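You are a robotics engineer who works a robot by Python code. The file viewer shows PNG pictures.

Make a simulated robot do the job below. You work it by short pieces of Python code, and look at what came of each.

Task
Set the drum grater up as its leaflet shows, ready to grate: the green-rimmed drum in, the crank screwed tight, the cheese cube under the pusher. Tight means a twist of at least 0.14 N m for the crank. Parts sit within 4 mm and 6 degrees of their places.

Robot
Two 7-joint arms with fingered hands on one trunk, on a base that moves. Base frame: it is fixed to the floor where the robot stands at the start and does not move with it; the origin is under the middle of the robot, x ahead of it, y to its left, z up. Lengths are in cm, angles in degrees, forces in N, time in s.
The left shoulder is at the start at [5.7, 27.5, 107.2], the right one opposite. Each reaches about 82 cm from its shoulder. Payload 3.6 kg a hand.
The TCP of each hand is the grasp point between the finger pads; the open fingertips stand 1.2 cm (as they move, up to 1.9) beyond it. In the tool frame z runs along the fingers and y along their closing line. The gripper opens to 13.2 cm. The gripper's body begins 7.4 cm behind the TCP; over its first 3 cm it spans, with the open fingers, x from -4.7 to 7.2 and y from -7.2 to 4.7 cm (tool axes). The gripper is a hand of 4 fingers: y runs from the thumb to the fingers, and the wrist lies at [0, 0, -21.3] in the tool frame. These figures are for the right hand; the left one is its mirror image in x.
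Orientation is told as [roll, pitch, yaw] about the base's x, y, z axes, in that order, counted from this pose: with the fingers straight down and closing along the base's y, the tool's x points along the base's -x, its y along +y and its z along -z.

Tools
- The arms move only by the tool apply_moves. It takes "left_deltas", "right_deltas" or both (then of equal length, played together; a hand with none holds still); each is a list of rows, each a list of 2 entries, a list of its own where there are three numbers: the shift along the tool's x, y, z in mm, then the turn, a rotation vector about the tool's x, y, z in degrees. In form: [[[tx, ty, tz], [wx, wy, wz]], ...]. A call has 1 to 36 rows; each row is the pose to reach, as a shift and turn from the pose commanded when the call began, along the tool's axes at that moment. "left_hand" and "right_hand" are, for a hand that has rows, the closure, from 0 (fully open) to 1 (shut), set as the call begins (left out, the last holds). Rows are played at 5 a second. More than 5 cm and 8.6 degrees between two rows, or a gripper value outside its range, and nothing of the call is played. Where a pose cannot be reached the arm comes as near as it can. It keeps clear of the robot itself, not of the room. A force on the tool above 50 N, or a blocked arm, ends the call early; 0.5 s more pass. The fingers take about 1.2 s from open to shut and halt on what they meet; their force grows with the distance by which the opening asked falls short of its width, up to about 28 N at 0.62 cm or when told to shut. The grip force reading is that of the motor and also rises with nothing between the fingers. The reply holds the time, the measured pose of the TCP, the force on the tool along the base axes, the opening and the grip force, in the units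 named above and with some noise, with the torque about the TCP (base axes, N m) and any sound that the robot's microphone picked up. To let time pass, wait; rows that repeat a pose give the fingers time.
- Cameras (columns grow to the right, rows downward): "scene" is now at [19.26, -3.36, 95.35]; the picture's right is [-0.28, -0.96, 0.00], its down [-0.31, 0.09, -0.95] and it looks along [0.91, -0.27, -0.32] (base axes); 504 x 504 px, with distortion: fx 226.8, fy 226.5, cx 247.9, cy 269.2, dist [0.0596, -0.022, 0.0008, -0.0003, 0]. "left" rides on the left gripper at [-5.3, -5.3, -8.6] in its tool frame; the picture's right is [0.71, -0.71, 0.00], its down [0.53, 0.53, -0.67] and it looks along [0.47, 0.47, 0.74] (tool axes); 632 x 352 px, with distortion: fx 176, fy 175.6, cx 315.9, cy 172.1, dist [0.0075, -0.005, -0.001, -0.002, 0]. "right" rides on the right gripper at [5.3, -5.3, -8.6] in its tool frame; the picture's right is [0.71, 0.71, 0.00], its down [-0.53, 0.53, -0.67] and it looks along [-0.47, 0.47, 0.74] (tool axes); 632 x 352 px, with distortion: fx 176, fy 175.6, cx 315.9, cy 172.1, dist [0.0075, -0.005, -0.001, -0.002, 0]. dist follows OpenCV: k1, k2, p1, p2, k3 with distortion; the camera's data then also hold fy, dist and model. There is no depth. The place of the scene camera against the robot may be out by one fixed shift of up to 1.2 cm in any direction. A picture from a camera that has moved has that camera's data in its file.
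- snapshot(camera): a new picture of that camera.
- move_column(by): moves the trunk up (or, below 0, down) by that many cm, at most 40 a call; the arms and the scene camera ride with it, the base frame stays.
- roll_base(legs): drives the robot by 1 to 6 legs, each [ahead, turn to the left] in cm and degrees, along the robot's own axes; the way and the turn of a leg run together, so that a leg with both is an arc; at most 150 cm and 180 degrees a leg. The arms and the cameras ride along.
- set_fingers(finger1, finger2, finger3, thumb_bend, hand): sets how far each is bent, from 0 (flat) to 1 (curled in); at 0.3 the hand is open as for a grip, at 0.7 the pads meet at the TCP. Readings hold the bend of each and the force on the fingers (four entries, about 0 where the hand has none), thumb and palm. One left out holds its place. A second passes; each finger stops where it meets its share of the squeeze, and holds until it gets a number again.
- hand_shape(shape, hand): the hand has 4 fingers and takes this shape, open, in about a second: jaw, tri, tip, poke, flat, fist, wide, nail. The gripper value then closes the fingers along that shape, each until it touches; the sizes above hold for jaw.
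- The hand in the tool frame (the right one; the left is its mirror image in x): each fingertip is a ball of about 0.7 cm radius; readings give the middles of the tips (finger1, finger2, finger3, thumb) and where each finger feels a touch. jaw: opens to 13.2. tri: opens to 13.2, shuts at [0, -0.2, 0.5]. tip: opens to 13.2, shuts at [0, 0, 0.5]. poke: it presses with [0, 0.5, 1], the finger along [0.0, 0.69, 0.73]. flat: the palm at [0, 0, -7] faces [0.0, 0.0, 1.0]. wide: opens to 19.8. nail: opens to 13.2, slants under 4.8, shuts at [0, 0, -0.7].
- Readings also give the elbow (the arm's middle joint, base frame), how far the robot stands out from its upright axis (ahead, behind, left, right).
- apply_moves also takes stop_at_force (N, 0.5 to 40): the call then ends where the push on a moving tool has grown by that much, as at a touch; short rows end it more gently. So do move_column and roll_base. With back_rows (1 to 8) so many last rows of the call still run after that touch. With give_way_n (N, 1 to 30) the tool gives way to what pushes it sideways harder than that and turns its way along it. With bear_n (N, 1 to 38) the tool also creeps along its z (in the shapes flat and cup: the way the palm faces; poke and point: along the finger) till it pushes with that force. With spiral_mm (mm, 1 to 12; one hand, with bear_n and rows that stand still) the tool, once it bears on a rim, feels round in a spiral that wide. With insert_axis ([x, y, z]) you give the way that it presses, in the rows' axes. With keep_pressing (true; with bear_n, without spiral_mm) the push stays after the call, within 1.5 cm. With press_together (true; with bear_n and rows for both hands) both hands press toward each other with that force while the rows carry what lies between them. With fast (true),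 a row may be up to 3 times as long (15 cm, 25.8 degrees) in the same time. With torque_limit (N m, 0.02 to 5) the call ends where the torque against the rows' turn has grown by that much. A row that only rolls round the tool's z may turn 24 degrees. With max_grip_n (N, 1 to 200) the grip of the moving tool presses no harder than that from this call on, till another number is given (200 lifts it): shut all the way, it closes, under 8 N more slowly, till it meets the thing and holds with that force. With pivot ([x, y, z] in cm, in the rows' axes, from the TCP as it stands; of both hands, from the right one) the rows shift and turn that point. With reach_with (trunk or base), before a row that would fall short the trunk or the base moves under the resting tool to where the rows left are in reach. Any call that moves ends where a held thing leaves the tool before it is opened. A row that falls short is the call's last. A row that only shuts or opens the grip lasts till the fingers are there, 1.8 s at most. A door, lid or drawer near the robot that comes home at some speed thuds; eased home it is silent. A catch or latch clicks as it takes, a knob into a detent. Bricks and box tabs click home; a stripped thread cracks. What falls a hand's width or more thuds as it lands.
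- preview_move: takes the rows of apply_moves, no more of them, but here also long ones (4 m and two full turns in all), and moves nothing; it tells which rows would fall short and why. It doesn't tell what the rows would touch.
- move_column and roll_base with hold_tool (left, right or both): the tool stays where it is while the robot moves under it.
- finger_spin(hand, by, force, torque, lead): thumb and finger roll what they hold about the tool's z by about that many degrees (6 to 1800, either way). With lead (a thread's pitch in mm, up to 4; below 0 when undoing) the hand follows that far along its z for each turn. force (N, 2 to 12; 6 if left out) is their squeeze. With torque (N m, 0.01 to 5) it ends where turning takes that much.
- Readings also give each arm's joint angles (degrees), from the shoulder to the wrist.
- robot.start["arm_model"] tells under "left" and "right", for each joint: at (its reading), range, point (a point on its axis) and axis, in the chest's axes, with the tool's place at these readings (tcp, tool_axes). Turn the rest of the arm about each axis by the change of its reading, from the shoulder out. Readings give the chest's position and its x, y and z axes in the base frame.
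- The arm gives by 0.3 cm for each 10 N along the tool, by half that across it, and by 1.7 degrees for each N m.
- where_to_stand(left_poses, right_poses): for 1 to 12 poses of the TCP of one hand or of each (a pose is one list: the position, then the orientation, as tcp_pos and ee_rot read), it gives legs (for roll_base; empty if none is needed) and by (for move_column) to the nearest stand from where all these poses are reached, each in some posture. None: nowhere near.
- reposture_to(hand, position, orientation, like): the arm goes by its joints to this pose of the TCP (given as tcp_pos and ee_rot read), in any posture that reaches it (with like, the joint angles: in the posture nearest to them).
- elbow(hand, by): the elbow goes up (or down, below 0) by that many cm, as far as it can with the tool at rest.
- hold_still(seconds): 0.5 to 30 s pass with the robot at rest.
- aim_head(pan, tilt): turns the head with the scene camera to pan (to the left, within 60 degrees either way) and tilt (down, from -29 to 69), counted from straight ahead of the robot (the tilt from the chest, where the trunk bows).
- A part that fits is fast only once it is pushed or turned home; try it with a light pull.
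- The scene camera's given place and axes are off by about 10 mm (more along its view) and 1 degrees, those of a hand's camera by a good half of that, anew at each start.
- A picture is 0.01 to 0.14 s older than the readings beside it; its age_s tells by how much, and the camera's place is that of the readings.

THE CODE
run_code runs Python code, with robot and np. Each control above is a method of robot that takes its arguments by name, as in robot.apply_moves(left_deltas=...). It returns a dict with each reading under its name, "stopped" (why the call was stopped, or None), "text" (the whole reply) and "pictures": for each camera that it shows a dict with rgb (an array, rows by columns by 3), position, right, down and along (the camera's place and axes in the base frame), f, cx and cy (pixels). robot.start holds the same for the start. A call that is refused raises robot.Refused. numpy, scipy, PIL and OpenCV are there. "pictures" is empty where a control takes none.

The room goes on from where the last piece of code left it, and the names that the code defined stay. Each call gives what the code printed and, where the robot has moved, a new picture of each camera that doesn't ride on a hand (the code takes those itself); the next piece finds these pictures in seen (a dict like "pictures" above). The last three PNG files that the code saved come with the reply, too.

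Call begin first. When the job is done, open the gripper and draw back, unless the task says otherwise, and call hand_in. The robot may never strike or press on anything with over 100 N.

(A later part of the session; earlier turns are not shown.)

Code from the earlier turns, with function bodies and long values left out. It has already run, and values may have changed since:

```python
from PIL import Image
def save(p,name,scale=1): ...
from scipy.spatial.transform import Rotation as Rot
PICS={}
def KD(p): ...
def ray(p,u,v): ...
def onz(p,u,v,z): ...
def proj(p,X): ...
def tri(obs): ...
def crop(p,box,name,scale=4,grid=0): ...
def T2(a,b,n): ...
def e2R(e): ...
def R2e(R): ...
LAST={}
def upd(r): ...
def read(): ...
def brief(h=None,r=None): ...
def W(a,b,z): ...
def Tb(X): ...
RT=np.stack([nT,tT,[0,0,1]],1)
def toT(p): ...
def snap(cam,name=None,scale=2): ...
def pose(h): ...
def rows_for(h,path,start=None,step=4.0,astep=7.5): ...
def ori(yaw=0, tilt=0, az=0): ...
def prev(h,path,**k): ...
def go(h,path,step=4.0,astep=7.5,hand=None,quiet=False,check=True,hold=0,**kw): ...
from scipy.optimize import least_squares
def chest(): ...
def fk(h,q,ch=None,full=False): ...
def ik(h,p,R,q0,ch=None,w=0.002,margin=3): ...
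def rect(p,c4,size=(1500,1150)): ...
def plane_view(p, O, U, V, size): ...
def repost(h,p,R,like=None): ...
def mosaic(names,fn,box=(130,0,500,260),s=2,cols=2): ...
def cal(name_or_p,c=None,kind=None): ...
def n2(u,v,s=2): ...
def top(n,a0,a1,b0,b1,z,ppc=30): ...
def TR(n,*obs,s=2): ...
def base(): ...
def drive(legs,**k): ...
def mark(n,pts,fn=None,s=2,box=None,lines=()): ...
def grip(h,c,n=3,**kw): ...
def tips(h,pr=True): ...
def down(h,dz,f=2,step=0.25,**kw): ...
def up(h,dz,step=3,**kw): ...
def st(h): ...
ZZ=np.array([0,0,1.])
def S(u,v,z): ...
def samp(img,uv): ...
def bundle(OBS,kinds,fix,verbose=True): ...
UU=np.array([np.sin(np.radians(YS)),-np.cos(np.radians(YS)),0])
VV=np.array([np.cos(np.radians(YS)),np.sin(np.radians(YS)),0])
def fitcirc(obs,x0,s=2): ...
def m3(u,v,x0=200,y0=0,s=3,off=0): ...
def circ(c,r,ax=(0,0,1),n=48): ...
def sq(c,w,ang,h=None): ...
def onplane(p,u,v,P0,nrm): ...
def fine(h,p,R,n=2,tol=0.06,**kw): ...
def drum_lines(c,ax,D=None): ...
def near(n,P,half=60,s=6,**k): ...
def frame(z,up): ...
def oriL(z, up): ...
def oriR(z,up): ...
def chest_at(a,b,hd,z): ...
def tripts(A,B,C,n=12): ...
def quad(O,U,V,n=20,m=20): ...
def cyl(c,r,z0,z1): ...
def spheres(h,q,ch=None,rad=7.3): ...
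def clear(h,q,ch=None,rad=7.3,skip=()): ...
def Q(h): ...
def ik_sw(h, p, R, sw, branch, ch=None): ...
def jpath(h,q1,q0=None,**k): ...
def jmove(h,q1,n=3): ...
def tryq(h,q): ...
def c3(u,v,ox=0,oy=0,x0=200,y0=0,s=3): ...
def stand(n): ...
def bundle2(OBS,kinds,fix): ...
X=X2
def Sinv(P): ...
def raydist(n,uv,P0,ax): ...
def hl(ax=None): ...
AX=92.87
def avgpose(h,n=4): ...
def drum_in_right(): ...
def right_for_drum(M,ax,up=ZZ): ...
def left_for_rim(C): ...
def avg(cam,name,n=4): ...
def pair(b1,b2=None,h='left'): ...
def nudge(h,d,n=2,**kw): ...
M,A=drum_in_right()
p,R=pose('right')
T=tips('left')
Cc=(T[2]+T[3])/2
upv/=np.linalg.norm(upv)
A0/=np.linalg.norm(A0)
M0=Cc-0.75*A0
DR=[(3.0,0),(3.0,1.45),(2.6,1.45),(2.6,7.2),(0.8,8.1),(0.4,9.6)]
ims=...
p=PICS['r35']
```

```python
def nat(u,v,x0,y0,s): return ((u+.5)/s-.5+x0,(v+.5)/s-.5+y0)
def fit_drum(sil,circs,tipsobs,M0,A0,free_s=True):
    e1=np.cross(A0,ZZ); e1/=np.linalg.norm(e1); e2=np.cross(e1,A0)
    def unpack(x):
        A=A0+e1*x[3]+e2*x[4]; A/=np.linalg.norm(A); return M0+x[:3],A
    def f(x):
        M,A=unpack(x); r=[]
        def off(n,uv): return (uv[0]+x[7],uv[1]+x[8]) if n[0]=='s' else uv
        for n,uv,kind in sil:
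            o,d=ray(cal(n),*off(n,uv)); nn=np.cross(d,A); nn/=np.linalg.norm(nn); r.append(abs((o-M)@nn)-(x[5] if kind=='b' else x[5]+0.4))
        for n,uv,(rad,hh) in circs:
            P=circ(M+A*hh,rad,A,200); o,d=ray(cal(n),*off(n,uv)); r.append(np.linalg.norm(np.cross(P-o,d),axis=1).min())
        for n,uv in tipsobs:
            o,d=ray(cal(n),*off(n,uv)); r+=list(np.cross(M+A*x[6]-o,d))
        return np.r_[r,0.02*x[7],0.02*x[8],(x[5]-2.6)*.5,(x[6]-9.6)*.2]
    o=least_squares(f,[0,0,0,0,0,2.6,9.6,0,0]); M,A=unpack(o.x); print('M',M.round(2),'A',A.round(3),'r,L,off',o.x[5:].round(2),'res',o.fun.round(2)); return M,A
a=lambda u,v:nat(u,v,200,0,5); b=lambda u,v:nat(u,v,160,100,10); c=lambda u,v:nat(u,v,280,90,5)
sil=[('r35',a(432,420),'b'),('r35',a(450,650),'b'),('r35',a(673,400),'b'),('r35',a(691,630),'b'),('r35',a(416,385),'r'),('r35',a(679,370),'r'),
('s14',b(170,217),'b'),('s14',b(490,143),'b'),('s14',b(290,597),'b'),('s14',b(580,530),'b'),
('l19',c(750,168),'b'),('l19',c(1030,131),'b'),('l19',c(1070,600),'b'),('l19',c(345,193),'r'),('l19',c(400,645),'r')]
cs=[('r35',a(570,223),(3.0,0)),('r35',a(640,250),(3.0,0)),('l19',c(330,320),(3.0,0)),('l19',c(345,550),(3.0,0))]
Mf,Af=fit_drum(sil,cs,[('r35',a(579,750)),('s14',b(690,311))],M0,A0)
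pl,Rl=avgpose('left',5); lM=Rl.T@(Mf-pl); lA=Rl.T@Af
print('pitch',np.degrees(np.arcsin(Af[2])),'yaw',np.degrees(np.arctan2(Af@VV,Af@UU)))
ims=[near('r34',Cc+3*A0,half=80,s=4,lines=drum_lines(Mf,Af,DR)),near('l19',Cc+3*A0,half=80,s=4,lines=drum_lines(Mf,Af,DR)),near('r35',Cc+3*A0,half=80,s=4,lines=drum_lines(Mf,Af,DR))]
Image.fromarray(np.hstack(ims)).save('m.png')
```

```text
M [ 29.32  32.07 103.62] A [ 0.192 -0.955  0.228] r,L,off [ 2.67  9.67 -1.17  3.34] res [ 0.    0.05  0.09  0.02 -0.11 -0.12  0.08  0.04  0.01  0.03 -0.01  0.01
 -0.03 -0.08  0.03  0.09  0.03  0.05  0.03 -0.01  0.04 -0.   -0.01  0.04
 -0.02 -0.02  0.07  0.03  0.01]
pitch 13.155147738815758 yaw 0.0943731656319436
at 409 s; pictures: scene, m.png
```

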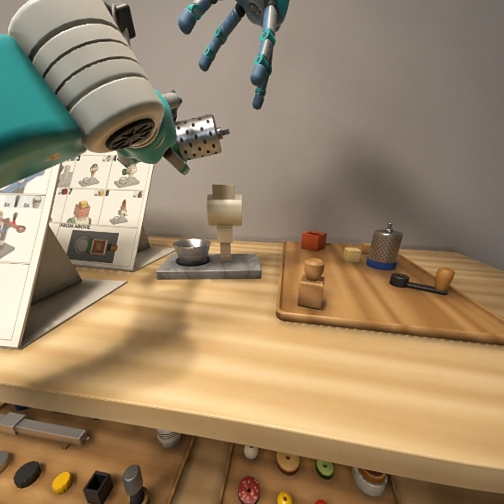

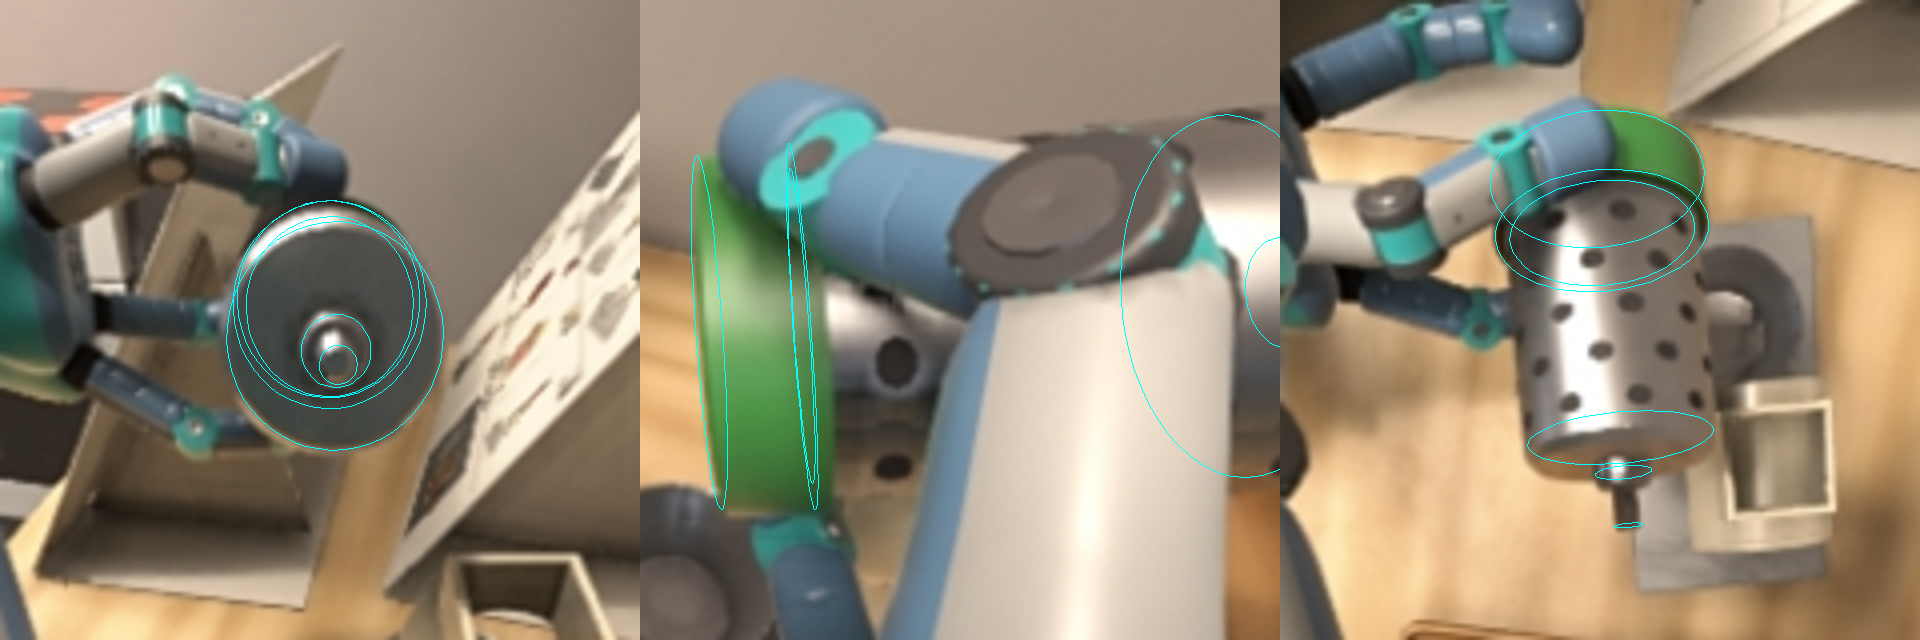

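```python
DR=[(3.05,0),(3.05,1.6),(2.65,1.6),(2.65,7.5),(0.8,8.3),(0.4,9.7)]
def drum_in_left(pR=None):
    p,R=pR or pose('left'); return p+R@lM,R@lA
rv=np.cross(Af,UU); rv=rv/np.linalg.norm(rv)*np.arccos(Af@UU); RI=Rot.from_rotvec(rv).as_matrix()@Rl
def left_for(M): return (np.array(M)-RI@lM,RI)
go('right',[([35,16,112],oriR([-0.05,0.6,-0.8],ZZ))],step=3,quiet=True)
path=[left_for(S(-8.5,-3,103.6)),left_for(S(-10.5,0,102)),left_for(S(-13.6,0,98.5)),left_for(S(-13.6,0,AX))]
q=Q('left')
for p,R in path+[left_for(S(-9,0,AX)),left_for(S(-4.75,0,AX))]:
    q,e=ik('left',p,R,q); print(p.round(1),q,e,clear('left',q,rad=3.2))
prev('left',path+[left_for(S(-4.75,0,AX))],step=2);
```

```text
[ 30.4  34.8 105.1] [ 67.5   4.7 -45.4  76.8 152.8  59.8  10. ] 0.0 {'front': (5.8, 'hand')}
[ 33.   37.4 103.5] [ 68.8   4.7 -45.   67.8 151.4  52.4  14.1] 0.0 {'front': (4.8, 'hand')}
[ 32.4  40.4 100. ] [ 64.5   7.7 -45.7  68.4 148.4  48.6  17.4] 0.0 {'front': (3.5, 'hand')}
[32.4 40.4 94.3] [ 60.8   5.7 -48.2  62.6 139.2  45.   26.5] 0.0 {'front': (3.5, 'fore'), 'drumleaf': (3.3, 'tip'), 'bowl': (4.6, 'knuckle')}
[33.3 35.9 94.3] [ 63.2  -0.5 -49.2  57.4 136.7  47.5  28.3] 0.0 {'drumleaf': (5.1, 'tip'), 'bowl': (3.6, 'knuckle'), 'housing': (3.5, 'knuckle')}
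[34.1 31.7 94.3] [ 66.2  -6.8 -50.   50.3 134.3  49.   31.2] 0.0 {'bowl': (3.8, 'knuckle'), 'housing': (0.4, 'tip')}
every row is in reach
left fingertips at the last pose, as now bent (base frame): [[91.6, 7.0, 96.8], [91.8, 8.0, 92.6], [92.2, 2.6, 89.7], [91.8, 2.2, 96.3]]
at 410 s; pictures: scene
```

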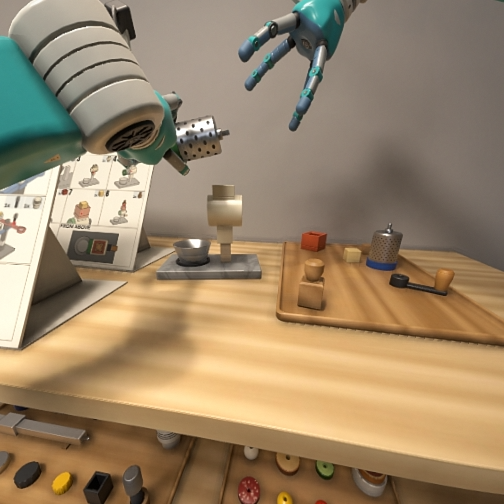

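```python
go('left',path,step=1.5,astep=4,stop_at_force=4); print(clear('left',Q('left'),rad=3.2))
fine('left',*path[-1])
go('right',[(S(1,0,104.5),oriR([-0.1,0.5,-0.85],ZZ))],step=2,stop_at_force=4)
avg('right','r36',4); avg('left','l20',4); avg('scene','s15',4)
def look3(r,l,s):
    M,A=drum_in_left(avgpose('left',3)); print('M',Sinv(M).round(2),'tip',Sinv(M+9.7*A).round(2)); L=drum_lines(M,A,DR)+hl()
    P=(M+A*7)
    ims=[near(r,P,half=90,s=4,lines=L),near(s,P,half=45,s=8,lines=[])]
    Image.fromarray(np.hstack(ims)).save('m.png')
    mark(l,{},'m2.png',s=4,box=(300,60,632,260),lines=L)
look3('r36','l20','s15')
```

```text
left p [32.55 40.16 94.21] z [0.942 0.334 0.036] y [-0.265  0.805 -0.53 ] F [ 0.2 -1.2 -1.2] T [ 0.04  0.04 -0.02] w 3.37 gf 13.0 ff [0.0, 0.1, 13.6, 0.0, 12.6, 0.0] q [61, 5, -48, 63, 139, 45, 26]
   left_touch : [None, None, [5.1, -0.13, 0.51], [0.32, -3.61, 0.43]]
{'front': (3.8, 'fore'), 'drumleaf': (3.4, 'tip'), 'bowl': (4.5, 'knuckle')}
left p [32.47 40.43 94.34] z [0.943 0.332 0.035] y [-0.264  0.806 -0.53 ] Fm [-0.1 -0.1 -0.6] T [0.05 0.05 0.01] w 3.37 gf 13.5 ff [0.1, 0.1, 13.6, 0.0, 12.7, 0.0] q [61, 6, -48, 63, 139, 45, 26]
   left_touch : [None, None, [5.11, -0.22, 0.54], [0.37, -3.62, 0.39]]
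right p [ 36.71  24.44 104.67] z [-0.099  0.51  -0.855] y [ 0.816 -0.45  -0.363] F [-0.3  0.6  0.1] T [-0.01  0.01  0.01] w 13.08 gf 0.1 ff [0.0, 0.0, 0.0, 0.0, 0.1, 0.0] q [96, 36, -58, 33, 106, -87, 82]
   left_touch : [None, None, [5.17, -0.12, 0.51], [0.29, -3.61, 0.43]]
M [-1.347e+01  5.000e-02  9.292e+01] tip [-3.770e+00  4.000e-02  9.292e+01]
at 426 s; pictures: scene, m.png, m2.png
```

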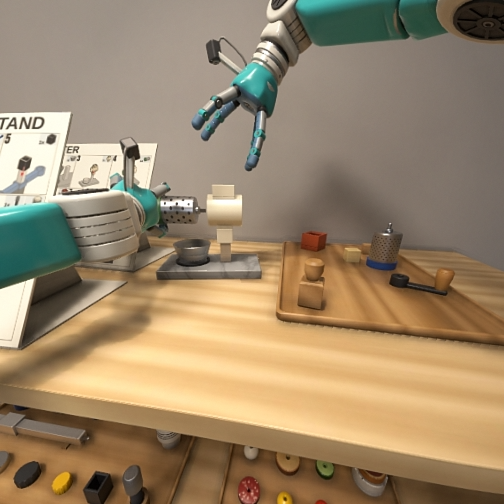

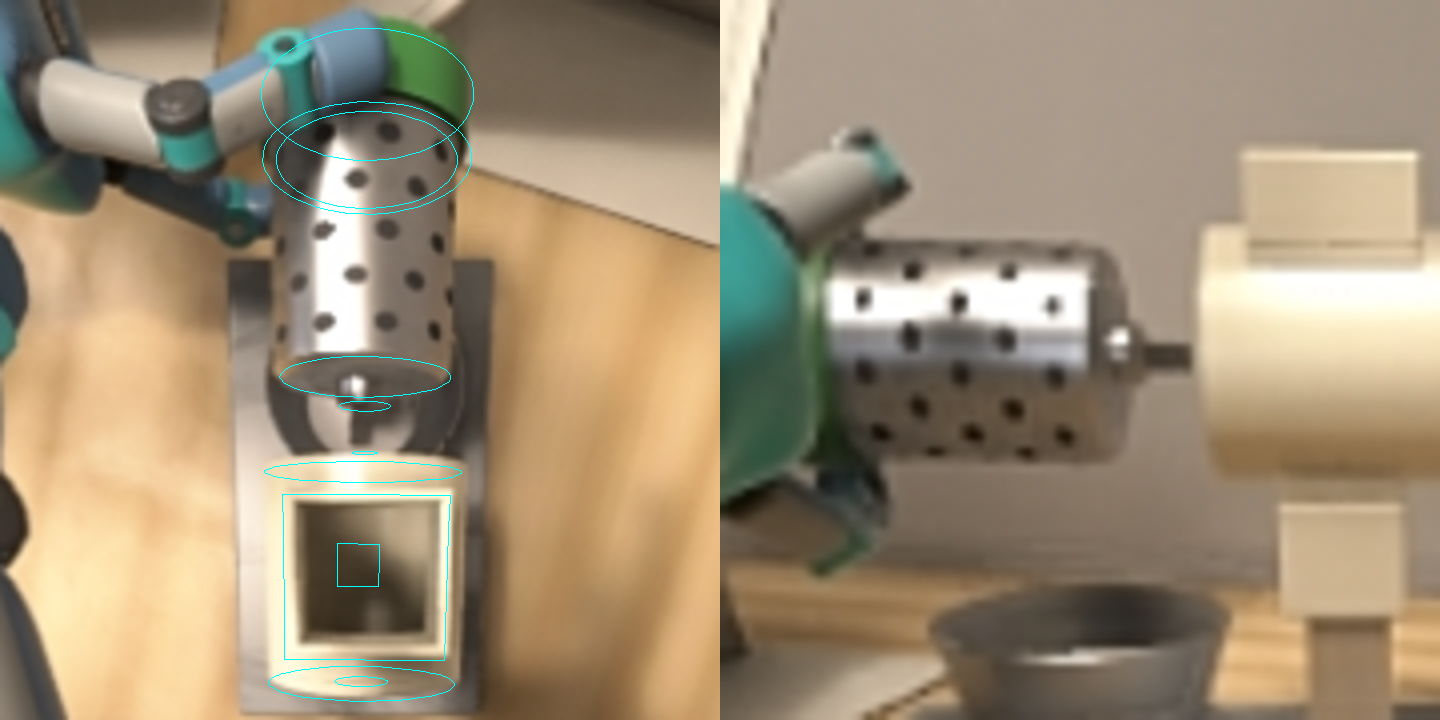

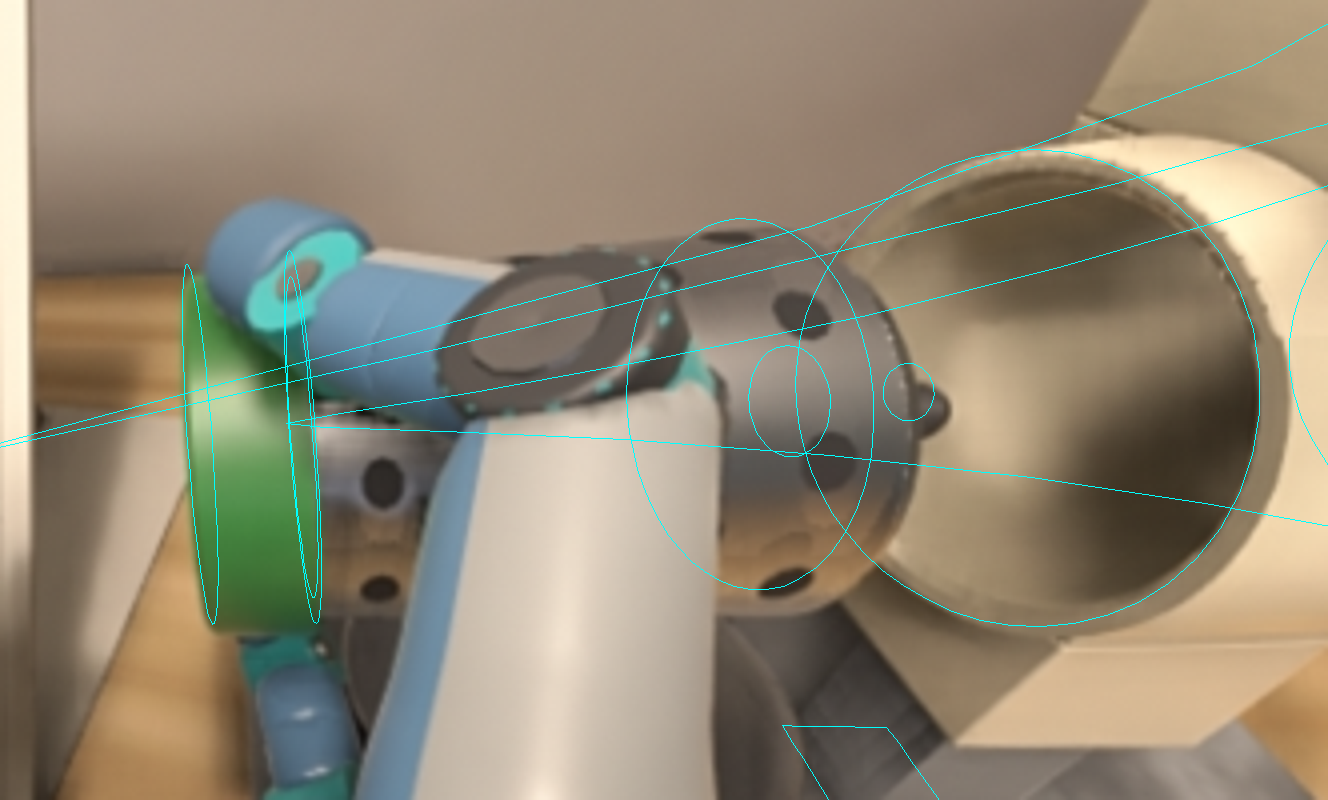

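```python
def Fs(h):
    F=RT.T@np.array(LAST.get(h+'_mean force',LAST[h+'_ft_force'])); return np.array([F@UU,F@VV,F[2]]).round(1)
def slide(h,d,step=0.3,f=4,**kw):
    p,R=pose(h); d=np.array(d,float); n=max(1,int(np.ceil(np.linalg.norm(d)/step)))
    rows=[[(R.T@d*10*i/n).tolist(),[0,0,0]] for i in range(1,n+1)]
    r=upd(robot.apply_moves(**{h+'_deltas':rows},stop_at_force=f,**kw)); s=r['stopped']
    extra={k:r[k] for k in r if k not in robot.start and 'mean force' not in k and 'joints allow' not in k and not k.startswith('stopped') and 'touch' not in k}
    if s or extra: print('  ',s,extra)
    read(); return s
def dstat():
    M,A=drum_in_left(); print('M',Sinv(M).round(2),'F(u,v,z)',Fs('left'),'ff',LAST['left_finger forces'],'rho',LAST['left_fingertips'][2][0],LAST['left_fingertips'][3][1])
np.set_printoptions(suppress=True)
slide('left',UU*2.0+ZZ*0.05); dstat()
s=slide('left',UU*1.5,step=0.2); dstat()
if not s: s=slide('left',UU*2,step=0.2); dstat()
avg('right','r36',2); avg('left','l20',2); avg('scene','s15',2); look3('r36','l20','s15')
```

```text
M [-11.72   0.06  92.91] F(u,v,z) [-0.1  0.1 -0.9] ff [0.1, 0.1, 13.5, 0.0, 12.8, 0.0] rho 5.4 -3.84
M [-10.27   0.09  92.97] F(u,v,z) [ 0.1 -0.5 -1.1] ff [0.1, 0.1, 13.6, 0.1, 12.7, 0.0] rho 5.4 -3.84
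M [-8.23  0.1  93.  ] F(u,v,z) [-0.1  0.5 -1. ] ff [0.1, 0.0, 13.7, 0.1, 12.4, 0.1] rho 5.55 -3.84
M [-8.21  0.1  93.  ] tip [ 1.49  0.08 92.99]
at 435 s; pictures: scene, m.png, m2.png
```

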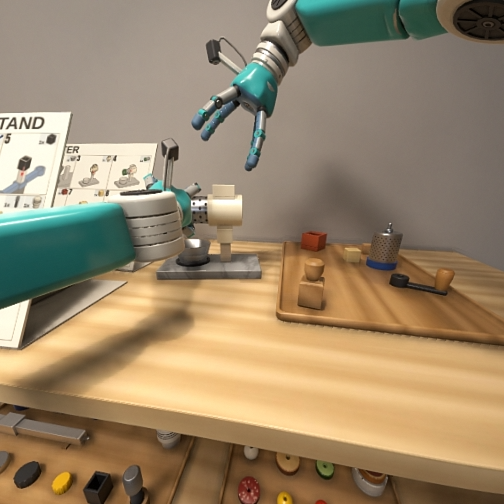

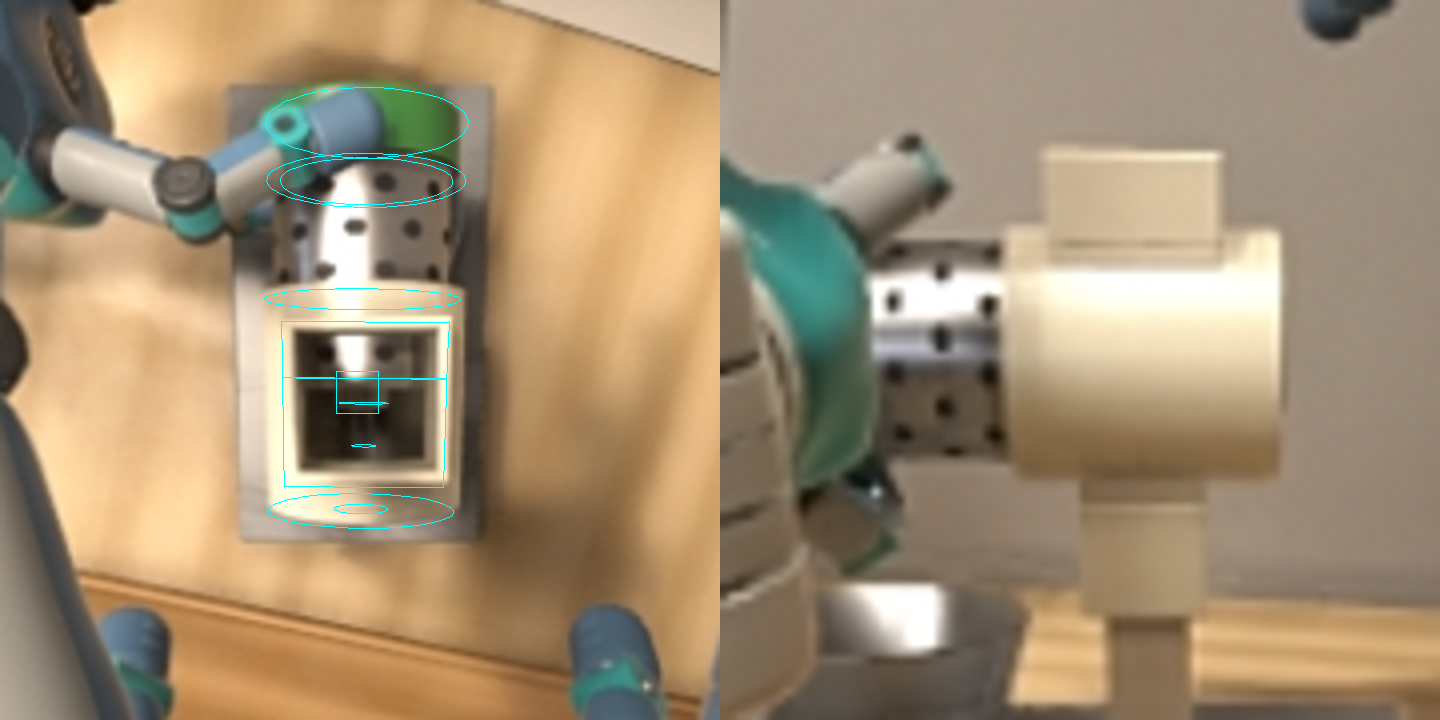

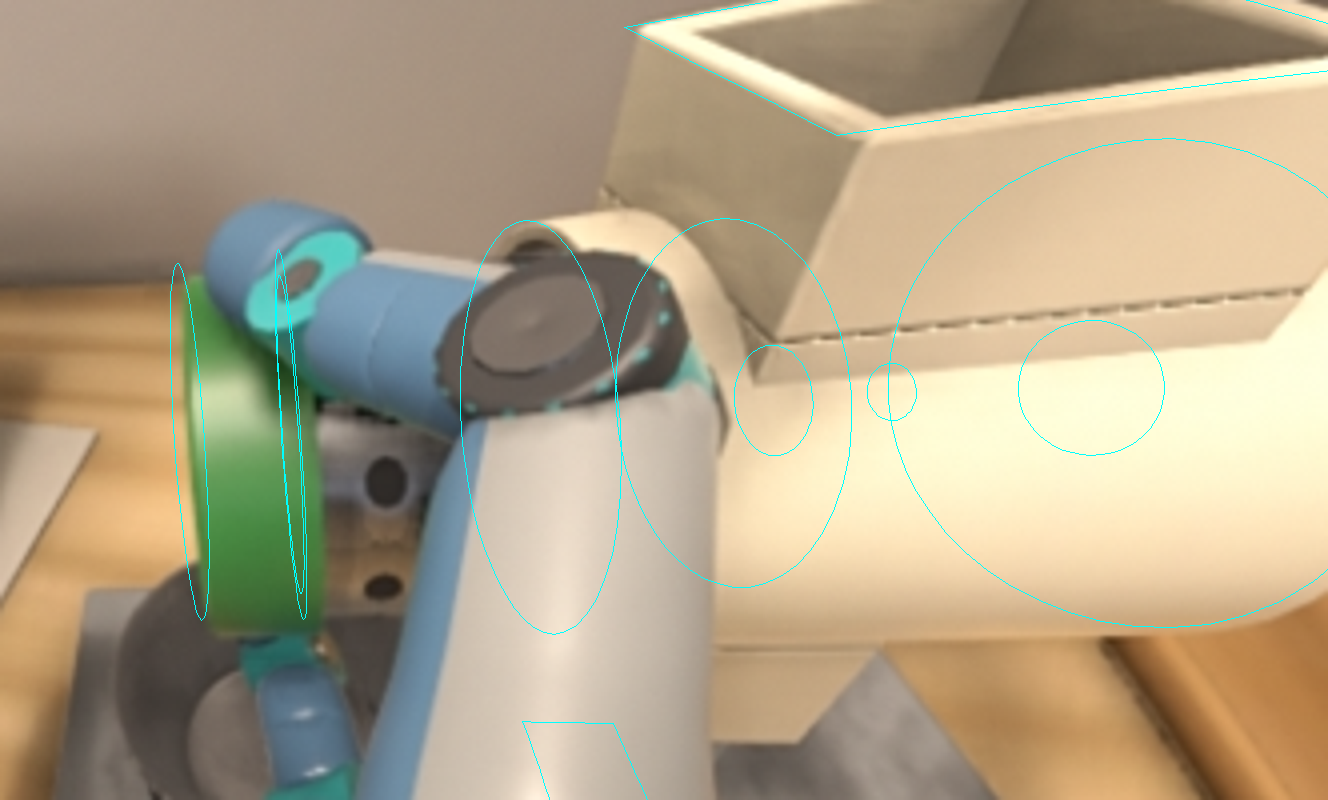

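```python
s=slide('left',UU*2-ZZ*0.06,step=0.2); dstat()
if not s: s=slide('left',UU*1.9,step=0.12,f=3.5); dstat()
avg('right','r36',2); avg('left','l20',2); avg('scene','s15',2); look3('r36','l20','s15')
```

```text
M [-6.1   0.06 92.94] F(u,v,z) [ 0.2  0.6 -1.3] ff [0.1, 0.0, 13.7, 0.1, 12.6, 0.1] rho 5.55 -3.84
   stopped in row 16 (left hand): the force on the tool changed by as much as was asked; the commanded pose now lies on the row's line, as far along as the tool got {}
M [-4.76  0.01 92.9 ] F(u,v,z) [-1.4 -0.1 -0.8] ff [0.0, 0.0, 13.8, 0.0, 13.9, 0.0] rho 5.55 -3.84
M [-4.76  0.01 92.9 ] tip [ 4.94  0.   92.91]
at 444 s; pictures: scene, m.png, m2.png
```

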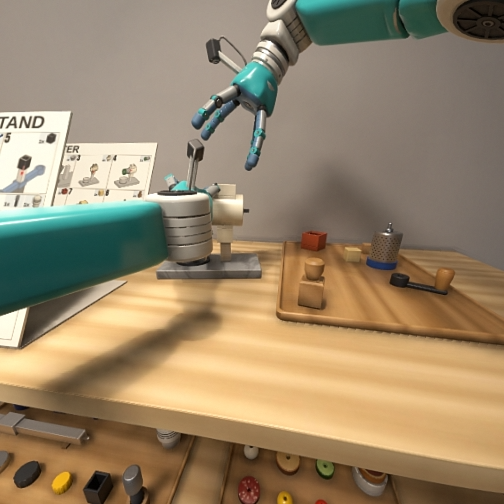

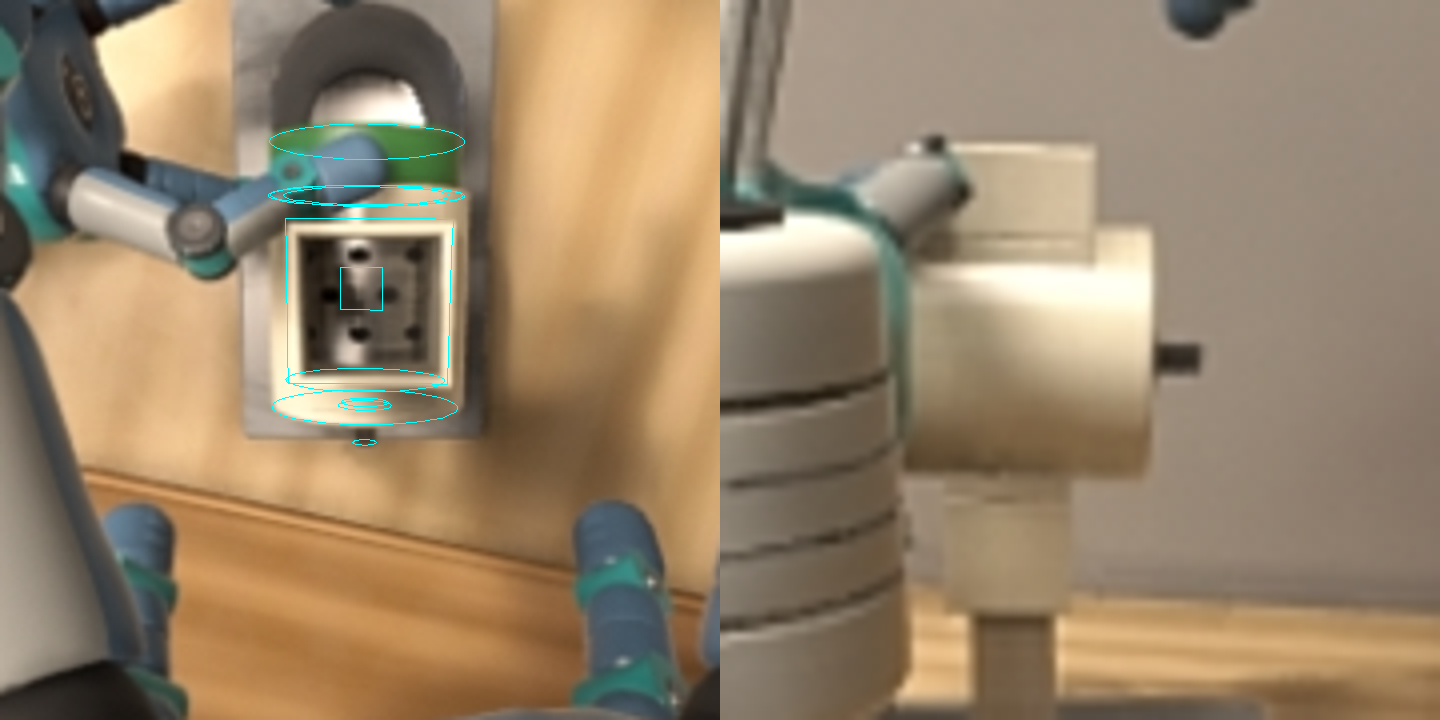

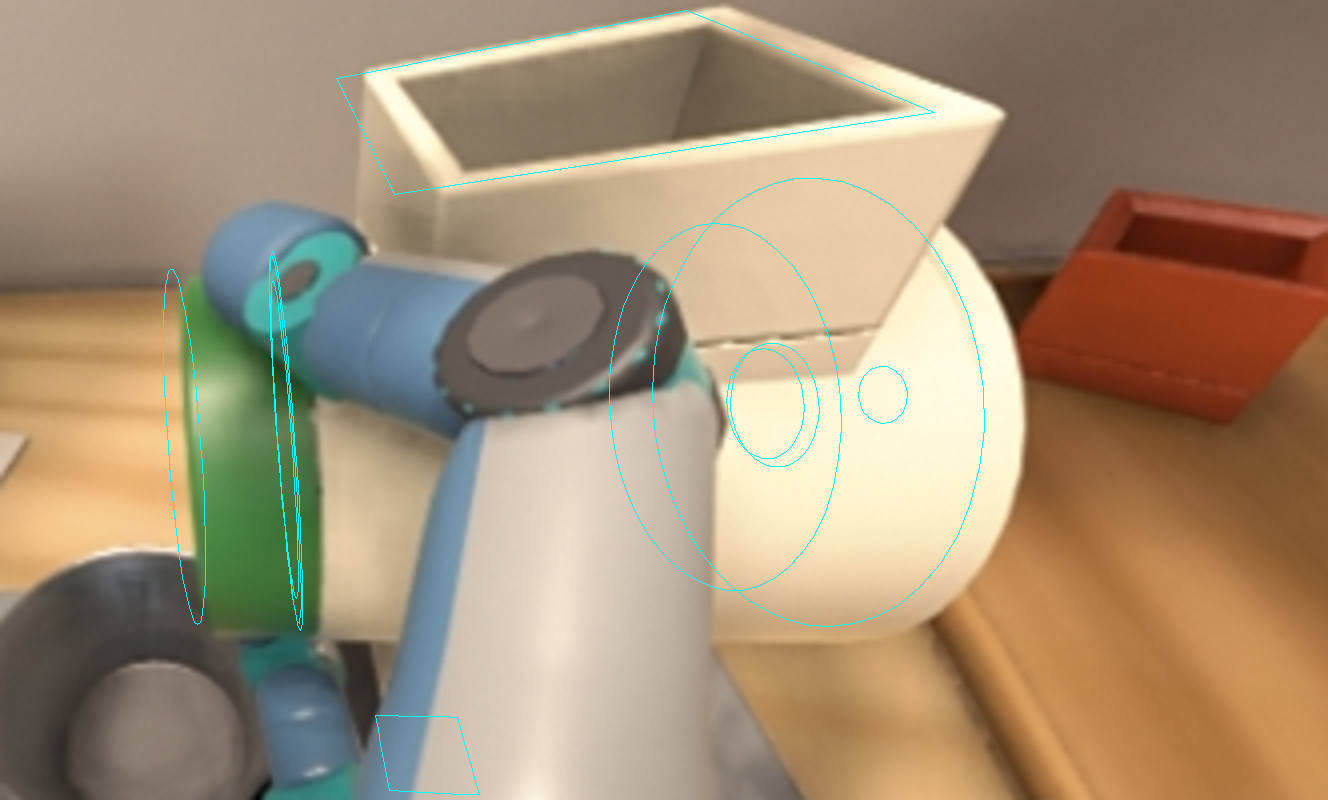

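```python
slide('left',-UU*0.05,step=0.05); dstat()
go('right',[([35,12,108],ori(-135,15,90)),([31.5,-9.5,100],ori(-90))],step=3,quiet=True)
go('right',[([31.5,-10,94],ori(-20))],step=3,quiet=True); avg('right','r37',4)
go('right',[([31.5,-10,95],ori(60))],step=3,quiet=True); avg('right','r38',4); st('right')
ims=[near(n,[31,-11,82],half=50,s=7) for n in ('r37','r38')]
Image.fromarray(np.hstack(ims)).save('m.png')
for n in ('r37','r38'): print(n,proj(cal(n),[31,-11,82]).astype(int)-50)
```

```text
M [-4.76  0.01 92.9 ] F(u,v,z) [-1.6 -0.1 -0.6] ff [0.0, 0.1, 13.9, 0.0, 13.8, 0.0] rho 5.55 -3.84
right p [ 31.48 -10.01  95.03] z [ 0.002  0.001 -1.   ] y [-0.867  0.498 -0.002] F [ 0.4 -0.7  0.2] T [ 0.01 -0.01  0.  ] w 13.08 gf 0.0 ff [0.0, 0.0, 0.1, 0.0, 0.1, 0.1] q [69, 87, -56, 96, 98, -94, -94]
   left_touch : [None, None, [5.21, -0.17, 0.54], [0.29, -3.64, 0.35]]
r37 [[266  37]]
r38 [[278  36]]
at 454 s; pictures: scene, m.png
```

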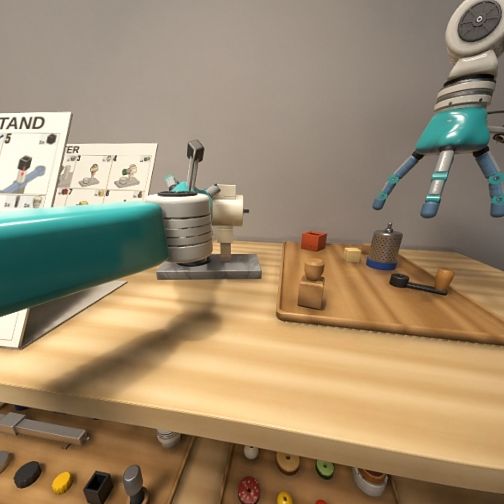

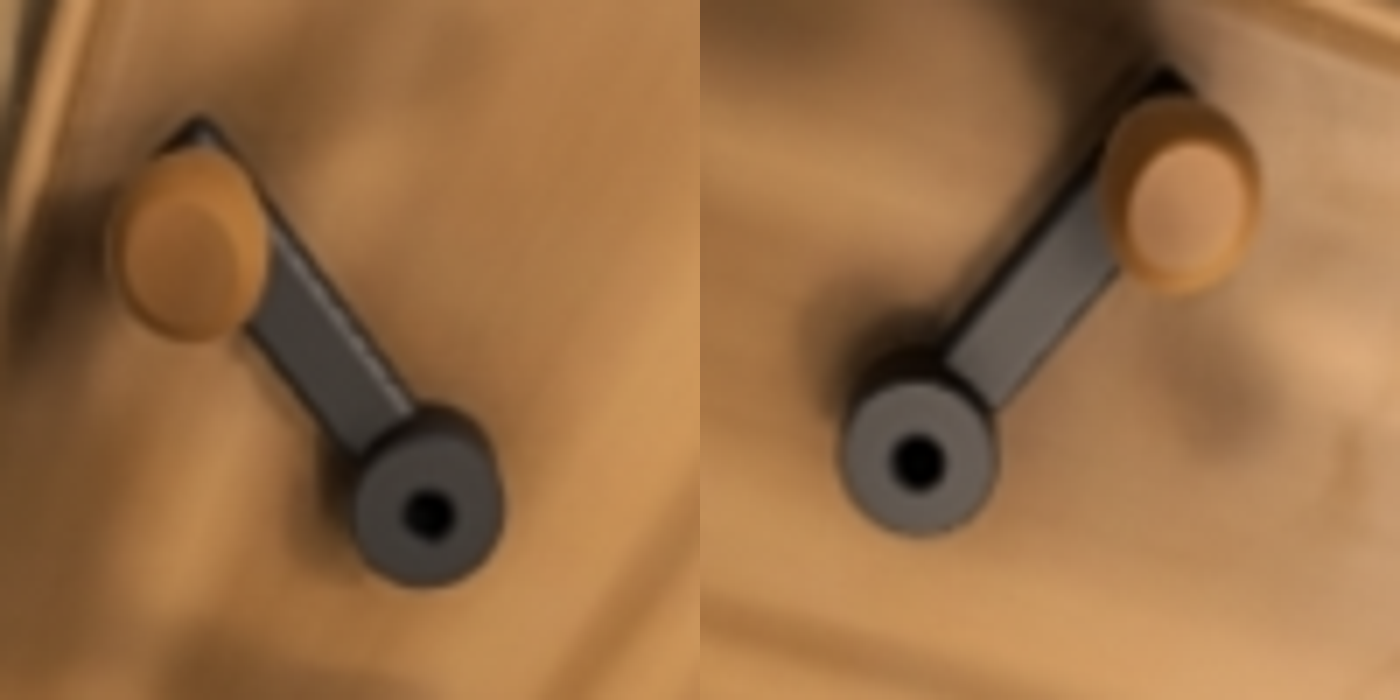

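```python
def TN(n,*obs):
    Xp,e=tri([(cal(k),*uv) for k,uv in obs]); print(n,Xp.round(2),e); return Xp
a=lambda u,v:nat(u,v,266,37,7); b=lambda u,v:nat(u-700,v,278,36,7)
HUB=TN('hub',('r37',a(429,515)),('r38',b(919,463)),('r27',nat(516,384,200,0,4)),('r28',nat(514,555,220,0,4)))
KN=TN('knob',('r37',a(181,262)),('r38',b(1188,205)),('r27',nat(350,468,200,0,4)),('r28',nat(445,690,220,0,4)))
d=KN-HUB; print(np.linalg.norm(d[:2]),np.degrees(np.arctan2(d[1],d[0])))
for uv in (a(353,512),a(503,512),a(425,589)): print(np.linalg.norm(onz(cal('r37'),*uv,HUB[2])-HUB).round(2))
for uv in (a(403,515),a(455,515)): print('hole',np.linalg.norm(onz(cal('r37'),*uv,HUB[2])-HUB).round(2))
for uv in (a(112,240),a(268,240)): print('knob',np.linalg.norm((onz(cal('r37'),*uv,KN[2]-.8)-KN)[:2]).round(2))
L=[circ([*HUB[:2],z],1.3) for z in (80.9,HUB[2])]+[circ([*KN[:2],z],r) for z,r in ((81.5,.8),(KN[2]-.7,1.15),(KN[2],.8))]
avg('scene','s16',3)
Image.fromarray(np.hstack([near('s16',[31,-11,82],half=44,s=8,lines=L),near('r24',[31,-11,82],half=44,s=8,lines=L)])).save('m.png')
```

```text
hub [32.7  -8.73 82.18] [0.06, 0.09, 0.02, 0.12]
knob [ 30.14 -14.01  84.41] [0.12, 0.01, 0.05, 0.09]
5.871799049516555 -115.87286768878823
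1.34
1.32
1.46
hole 0.46
hole 0.47
knob 1.1
knob 1.14
at 454 s; pictures: m.png
```

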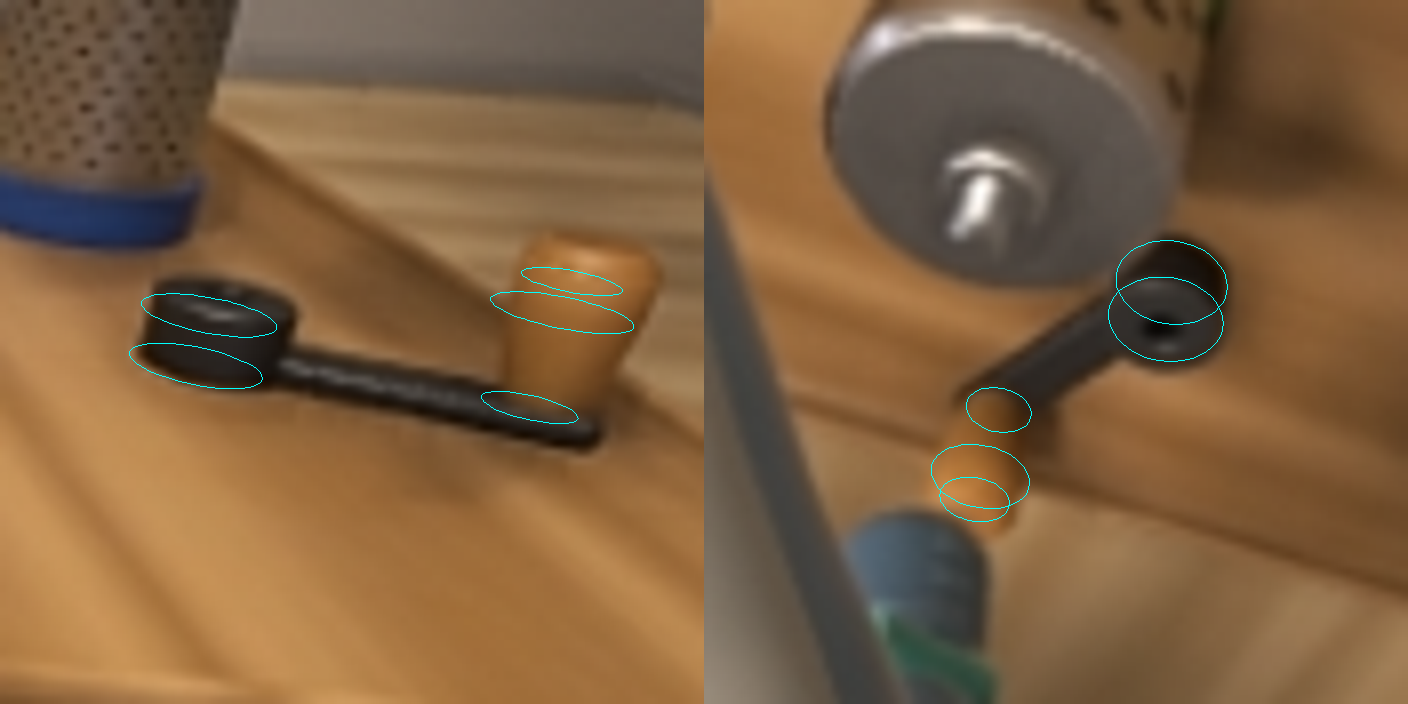

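```python
azk=-115.9; yawc=azk+90+135; Rc=ori(yawc); print(yawc)
go('right',[([32.7,-8.73,92],Rc)],step=3,hand=0.62,hold=1,quiet=True)
fine('right',np.array([32.7,-8.73,86.5]),Rc,stop_at_force=4)
avg('right','r39',4); avg('scene','s16',2)
Image.fromarray(np.hstack([near('r39',HUB,half=90,s=4,lines=[circ([*HUB[:2],82.5],1.3)]),near('s16',[35,-9,88],half=60,s=6)])).save('m.png')
```

```text
109.1
right p [32.79 -8.55 86.65] z [-0.003 -0.003 -1.   ] y [-0.946 -0.326  0.003] Fm [-0.3 -0.1 -0.2] T [-0.01 -0.02  0.  ] w 4.96 gf 0.1 ff [0.0, 0.0, 0.0, 0.0, 0.0, 0.1] q [63, 81, -60, 94, 93, -85, -143]
   left_touch : [None, None, [5.28, -0.31, 0.53], [0.26, -3.54, 0.42]]
at 460 s; pictures: scene, m.png
```

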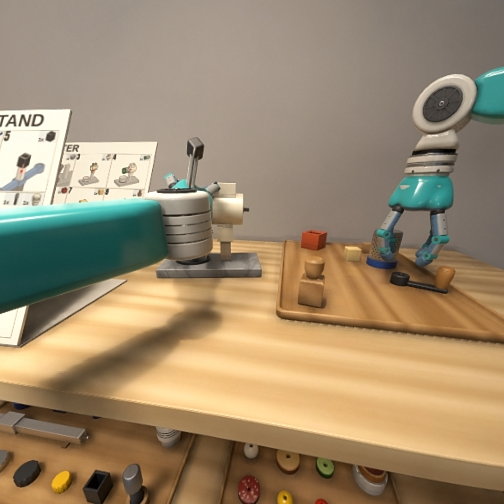

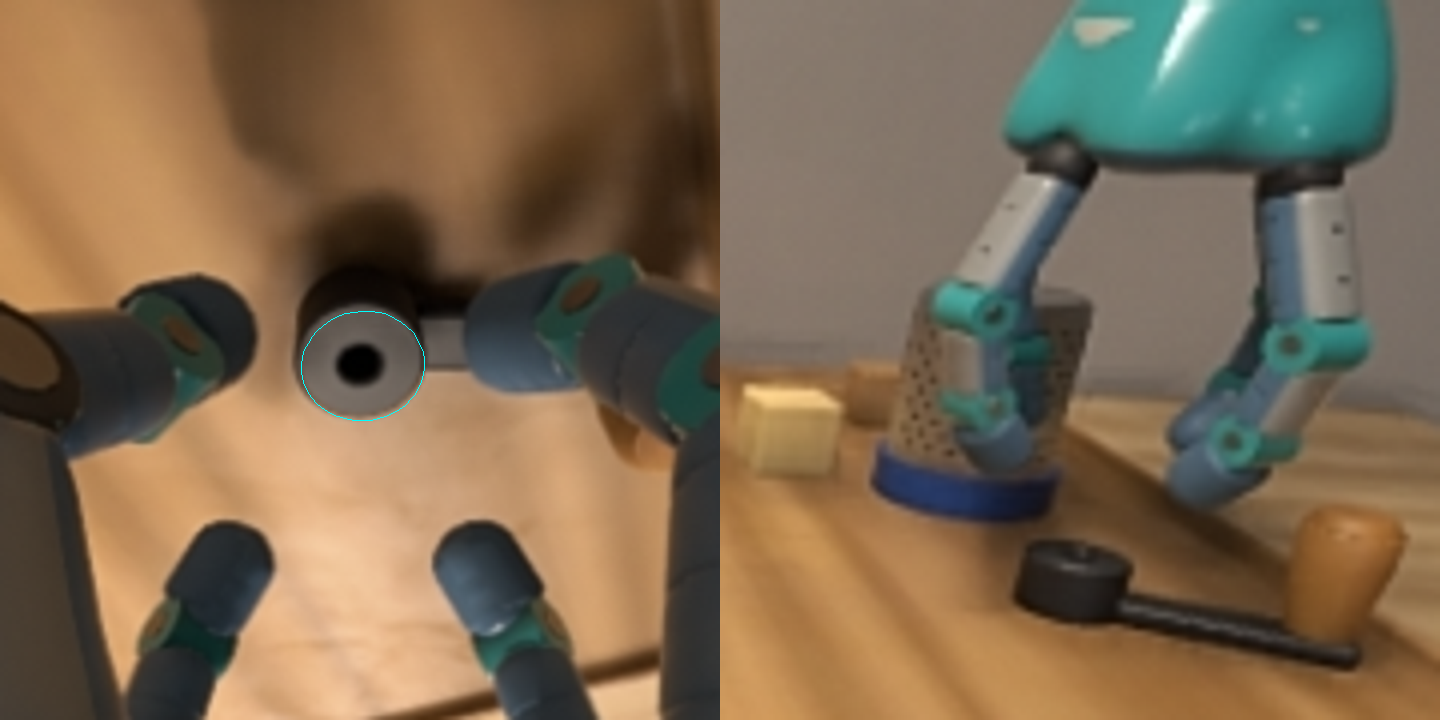

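```python
go('right',[([32.72,-8.70,83.0],Rc)],step=0.8,stop_at_force=3,check=False)
down('right',1.6,f=3,step=0.15); pz,_=avgpose('right',3); T=tips('right'); print('floor',T[:,2].min()-0.7)
```

```text
right p [32.77 -8.85 83.14] z [-0.003  0.003 -1.   ] y [-0.943 -0.334  0.002] F [0.6 0.1 0.9] T [ 0.03 -0.02 -0.02] w 4.95 gf 0.1 ff [0.0, 0.0, 0.0, 0.0, 0.1, 0.1] q [59, 79, -62, 92, 90, -80, -144]
  STOPPED: stopped in row 5 (left hand): the held thing left the tool; the commanded pose is now the measured one
   left_touch : [None, None, [4.52, -0.17, 0.56], [0.15, -4.27, 0.38]]
right p [32.81 -8.78 82.47] z [-0.003  0.003 -1.   ] y [-0.943 -0.334  0.002] F [ 0.6  0.6 -0.8] T [ 0.01  0.   -0.02] w 4.95 gf 0.1 ff [0.0, 0.0, 0.0, 0.1, 0.0, 0.0] q [59, 79, -62, 92, 90, -80, -144]
  STOPPED: stopped in row 6 (left hand): the held thing left the tool; the commanded pose is now the measured one
   left_touch : [None, None, [4.39, -0.22, 0.45], [0.18, -4.37, 0.54]]
tips tool [[3.06, -0.03, 0.55], [-0.04, 3.22, 0.51], [-3.15, 0.06, 0.47], [0.0, -3.12, 0.47]] 
 world [[33.86, -11.66, 81.9], [29.76, -9.83, 81.96], [31.7, -5.84, 82.0], [35.75, -7.75, 81.98]]
floor 81.19927043561823
at 466 s; pictures: scene
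```

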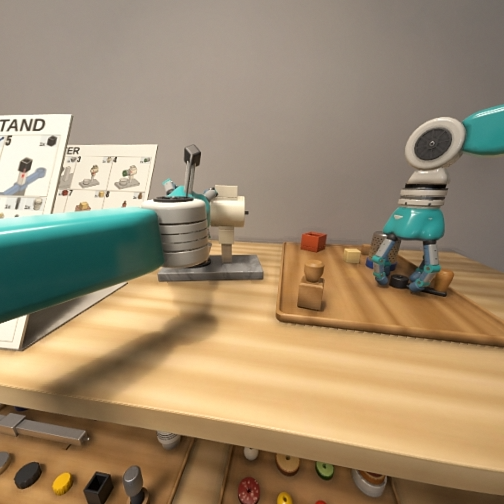

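```python
read(); st('left'); dstat(); tips('left'); print(chest()[0],base(),LAST['head pan, tilt'])
avg('left','l21',4); avg('scene','s17',4)
M,A=drum_in_left(avgpose('left',3))
mark('l21',X,'m.png',s=2,lines=hl()[:1]+hl()[3:])
ims=[mark(n,X,None,s=5,box=(130,130,290,300),lines=hl()) for n in ('s15','s17')]
Image.fromarray(np.hstack(ims)).save('m2.png')
mark('l20',X,'m3.png',s=2,lines=hl()[:1]+hl()[3:])
```

```text
left p [34.   31.9  93.86] z [0.945 0.327 0.03 ] y [-0.261  0.803 -0.536] Fm [-2.1 -0.4 -1.4] T [ 0.04  0.02 -0.05] w 3.91 gf 10.3 ff [0.0, 0.1, 11.1, 0.0, 9.8, 0.1] q [65, -6, -50, 51, 134, 48, 31]
   left_touch : [None, None, [4.44, -0.18, 0.58], [0.13, -4.45, 0.46]]
M [-4.93 -0.09 92.39] F(u,v,z) [ 0.  -2.1 -1.4] ff [0.0, 0.1, 11.1, 0.0, 9.8, 0.1] rho 4.88 -4.52
tips tool [[-3.02, 0.04, 0.57], [0.01, 3.0, 0.54], [4.88, 0.02, 0.57], [-0.04, -4.52, 0.7]] 
 world [[33.92, 33.63, 96.4], [33.73, 34.48, 92.26], [35.5, 29.67, 89.75], [35.83, 28.52, 96.34]]
[-29.26517298   8.38213197 108.52      ] [-30.7    8.03  29.2 ] [-20.0, 20.0]
at 468 s; pictures: scene, m.png, m2.png, m3.png
```

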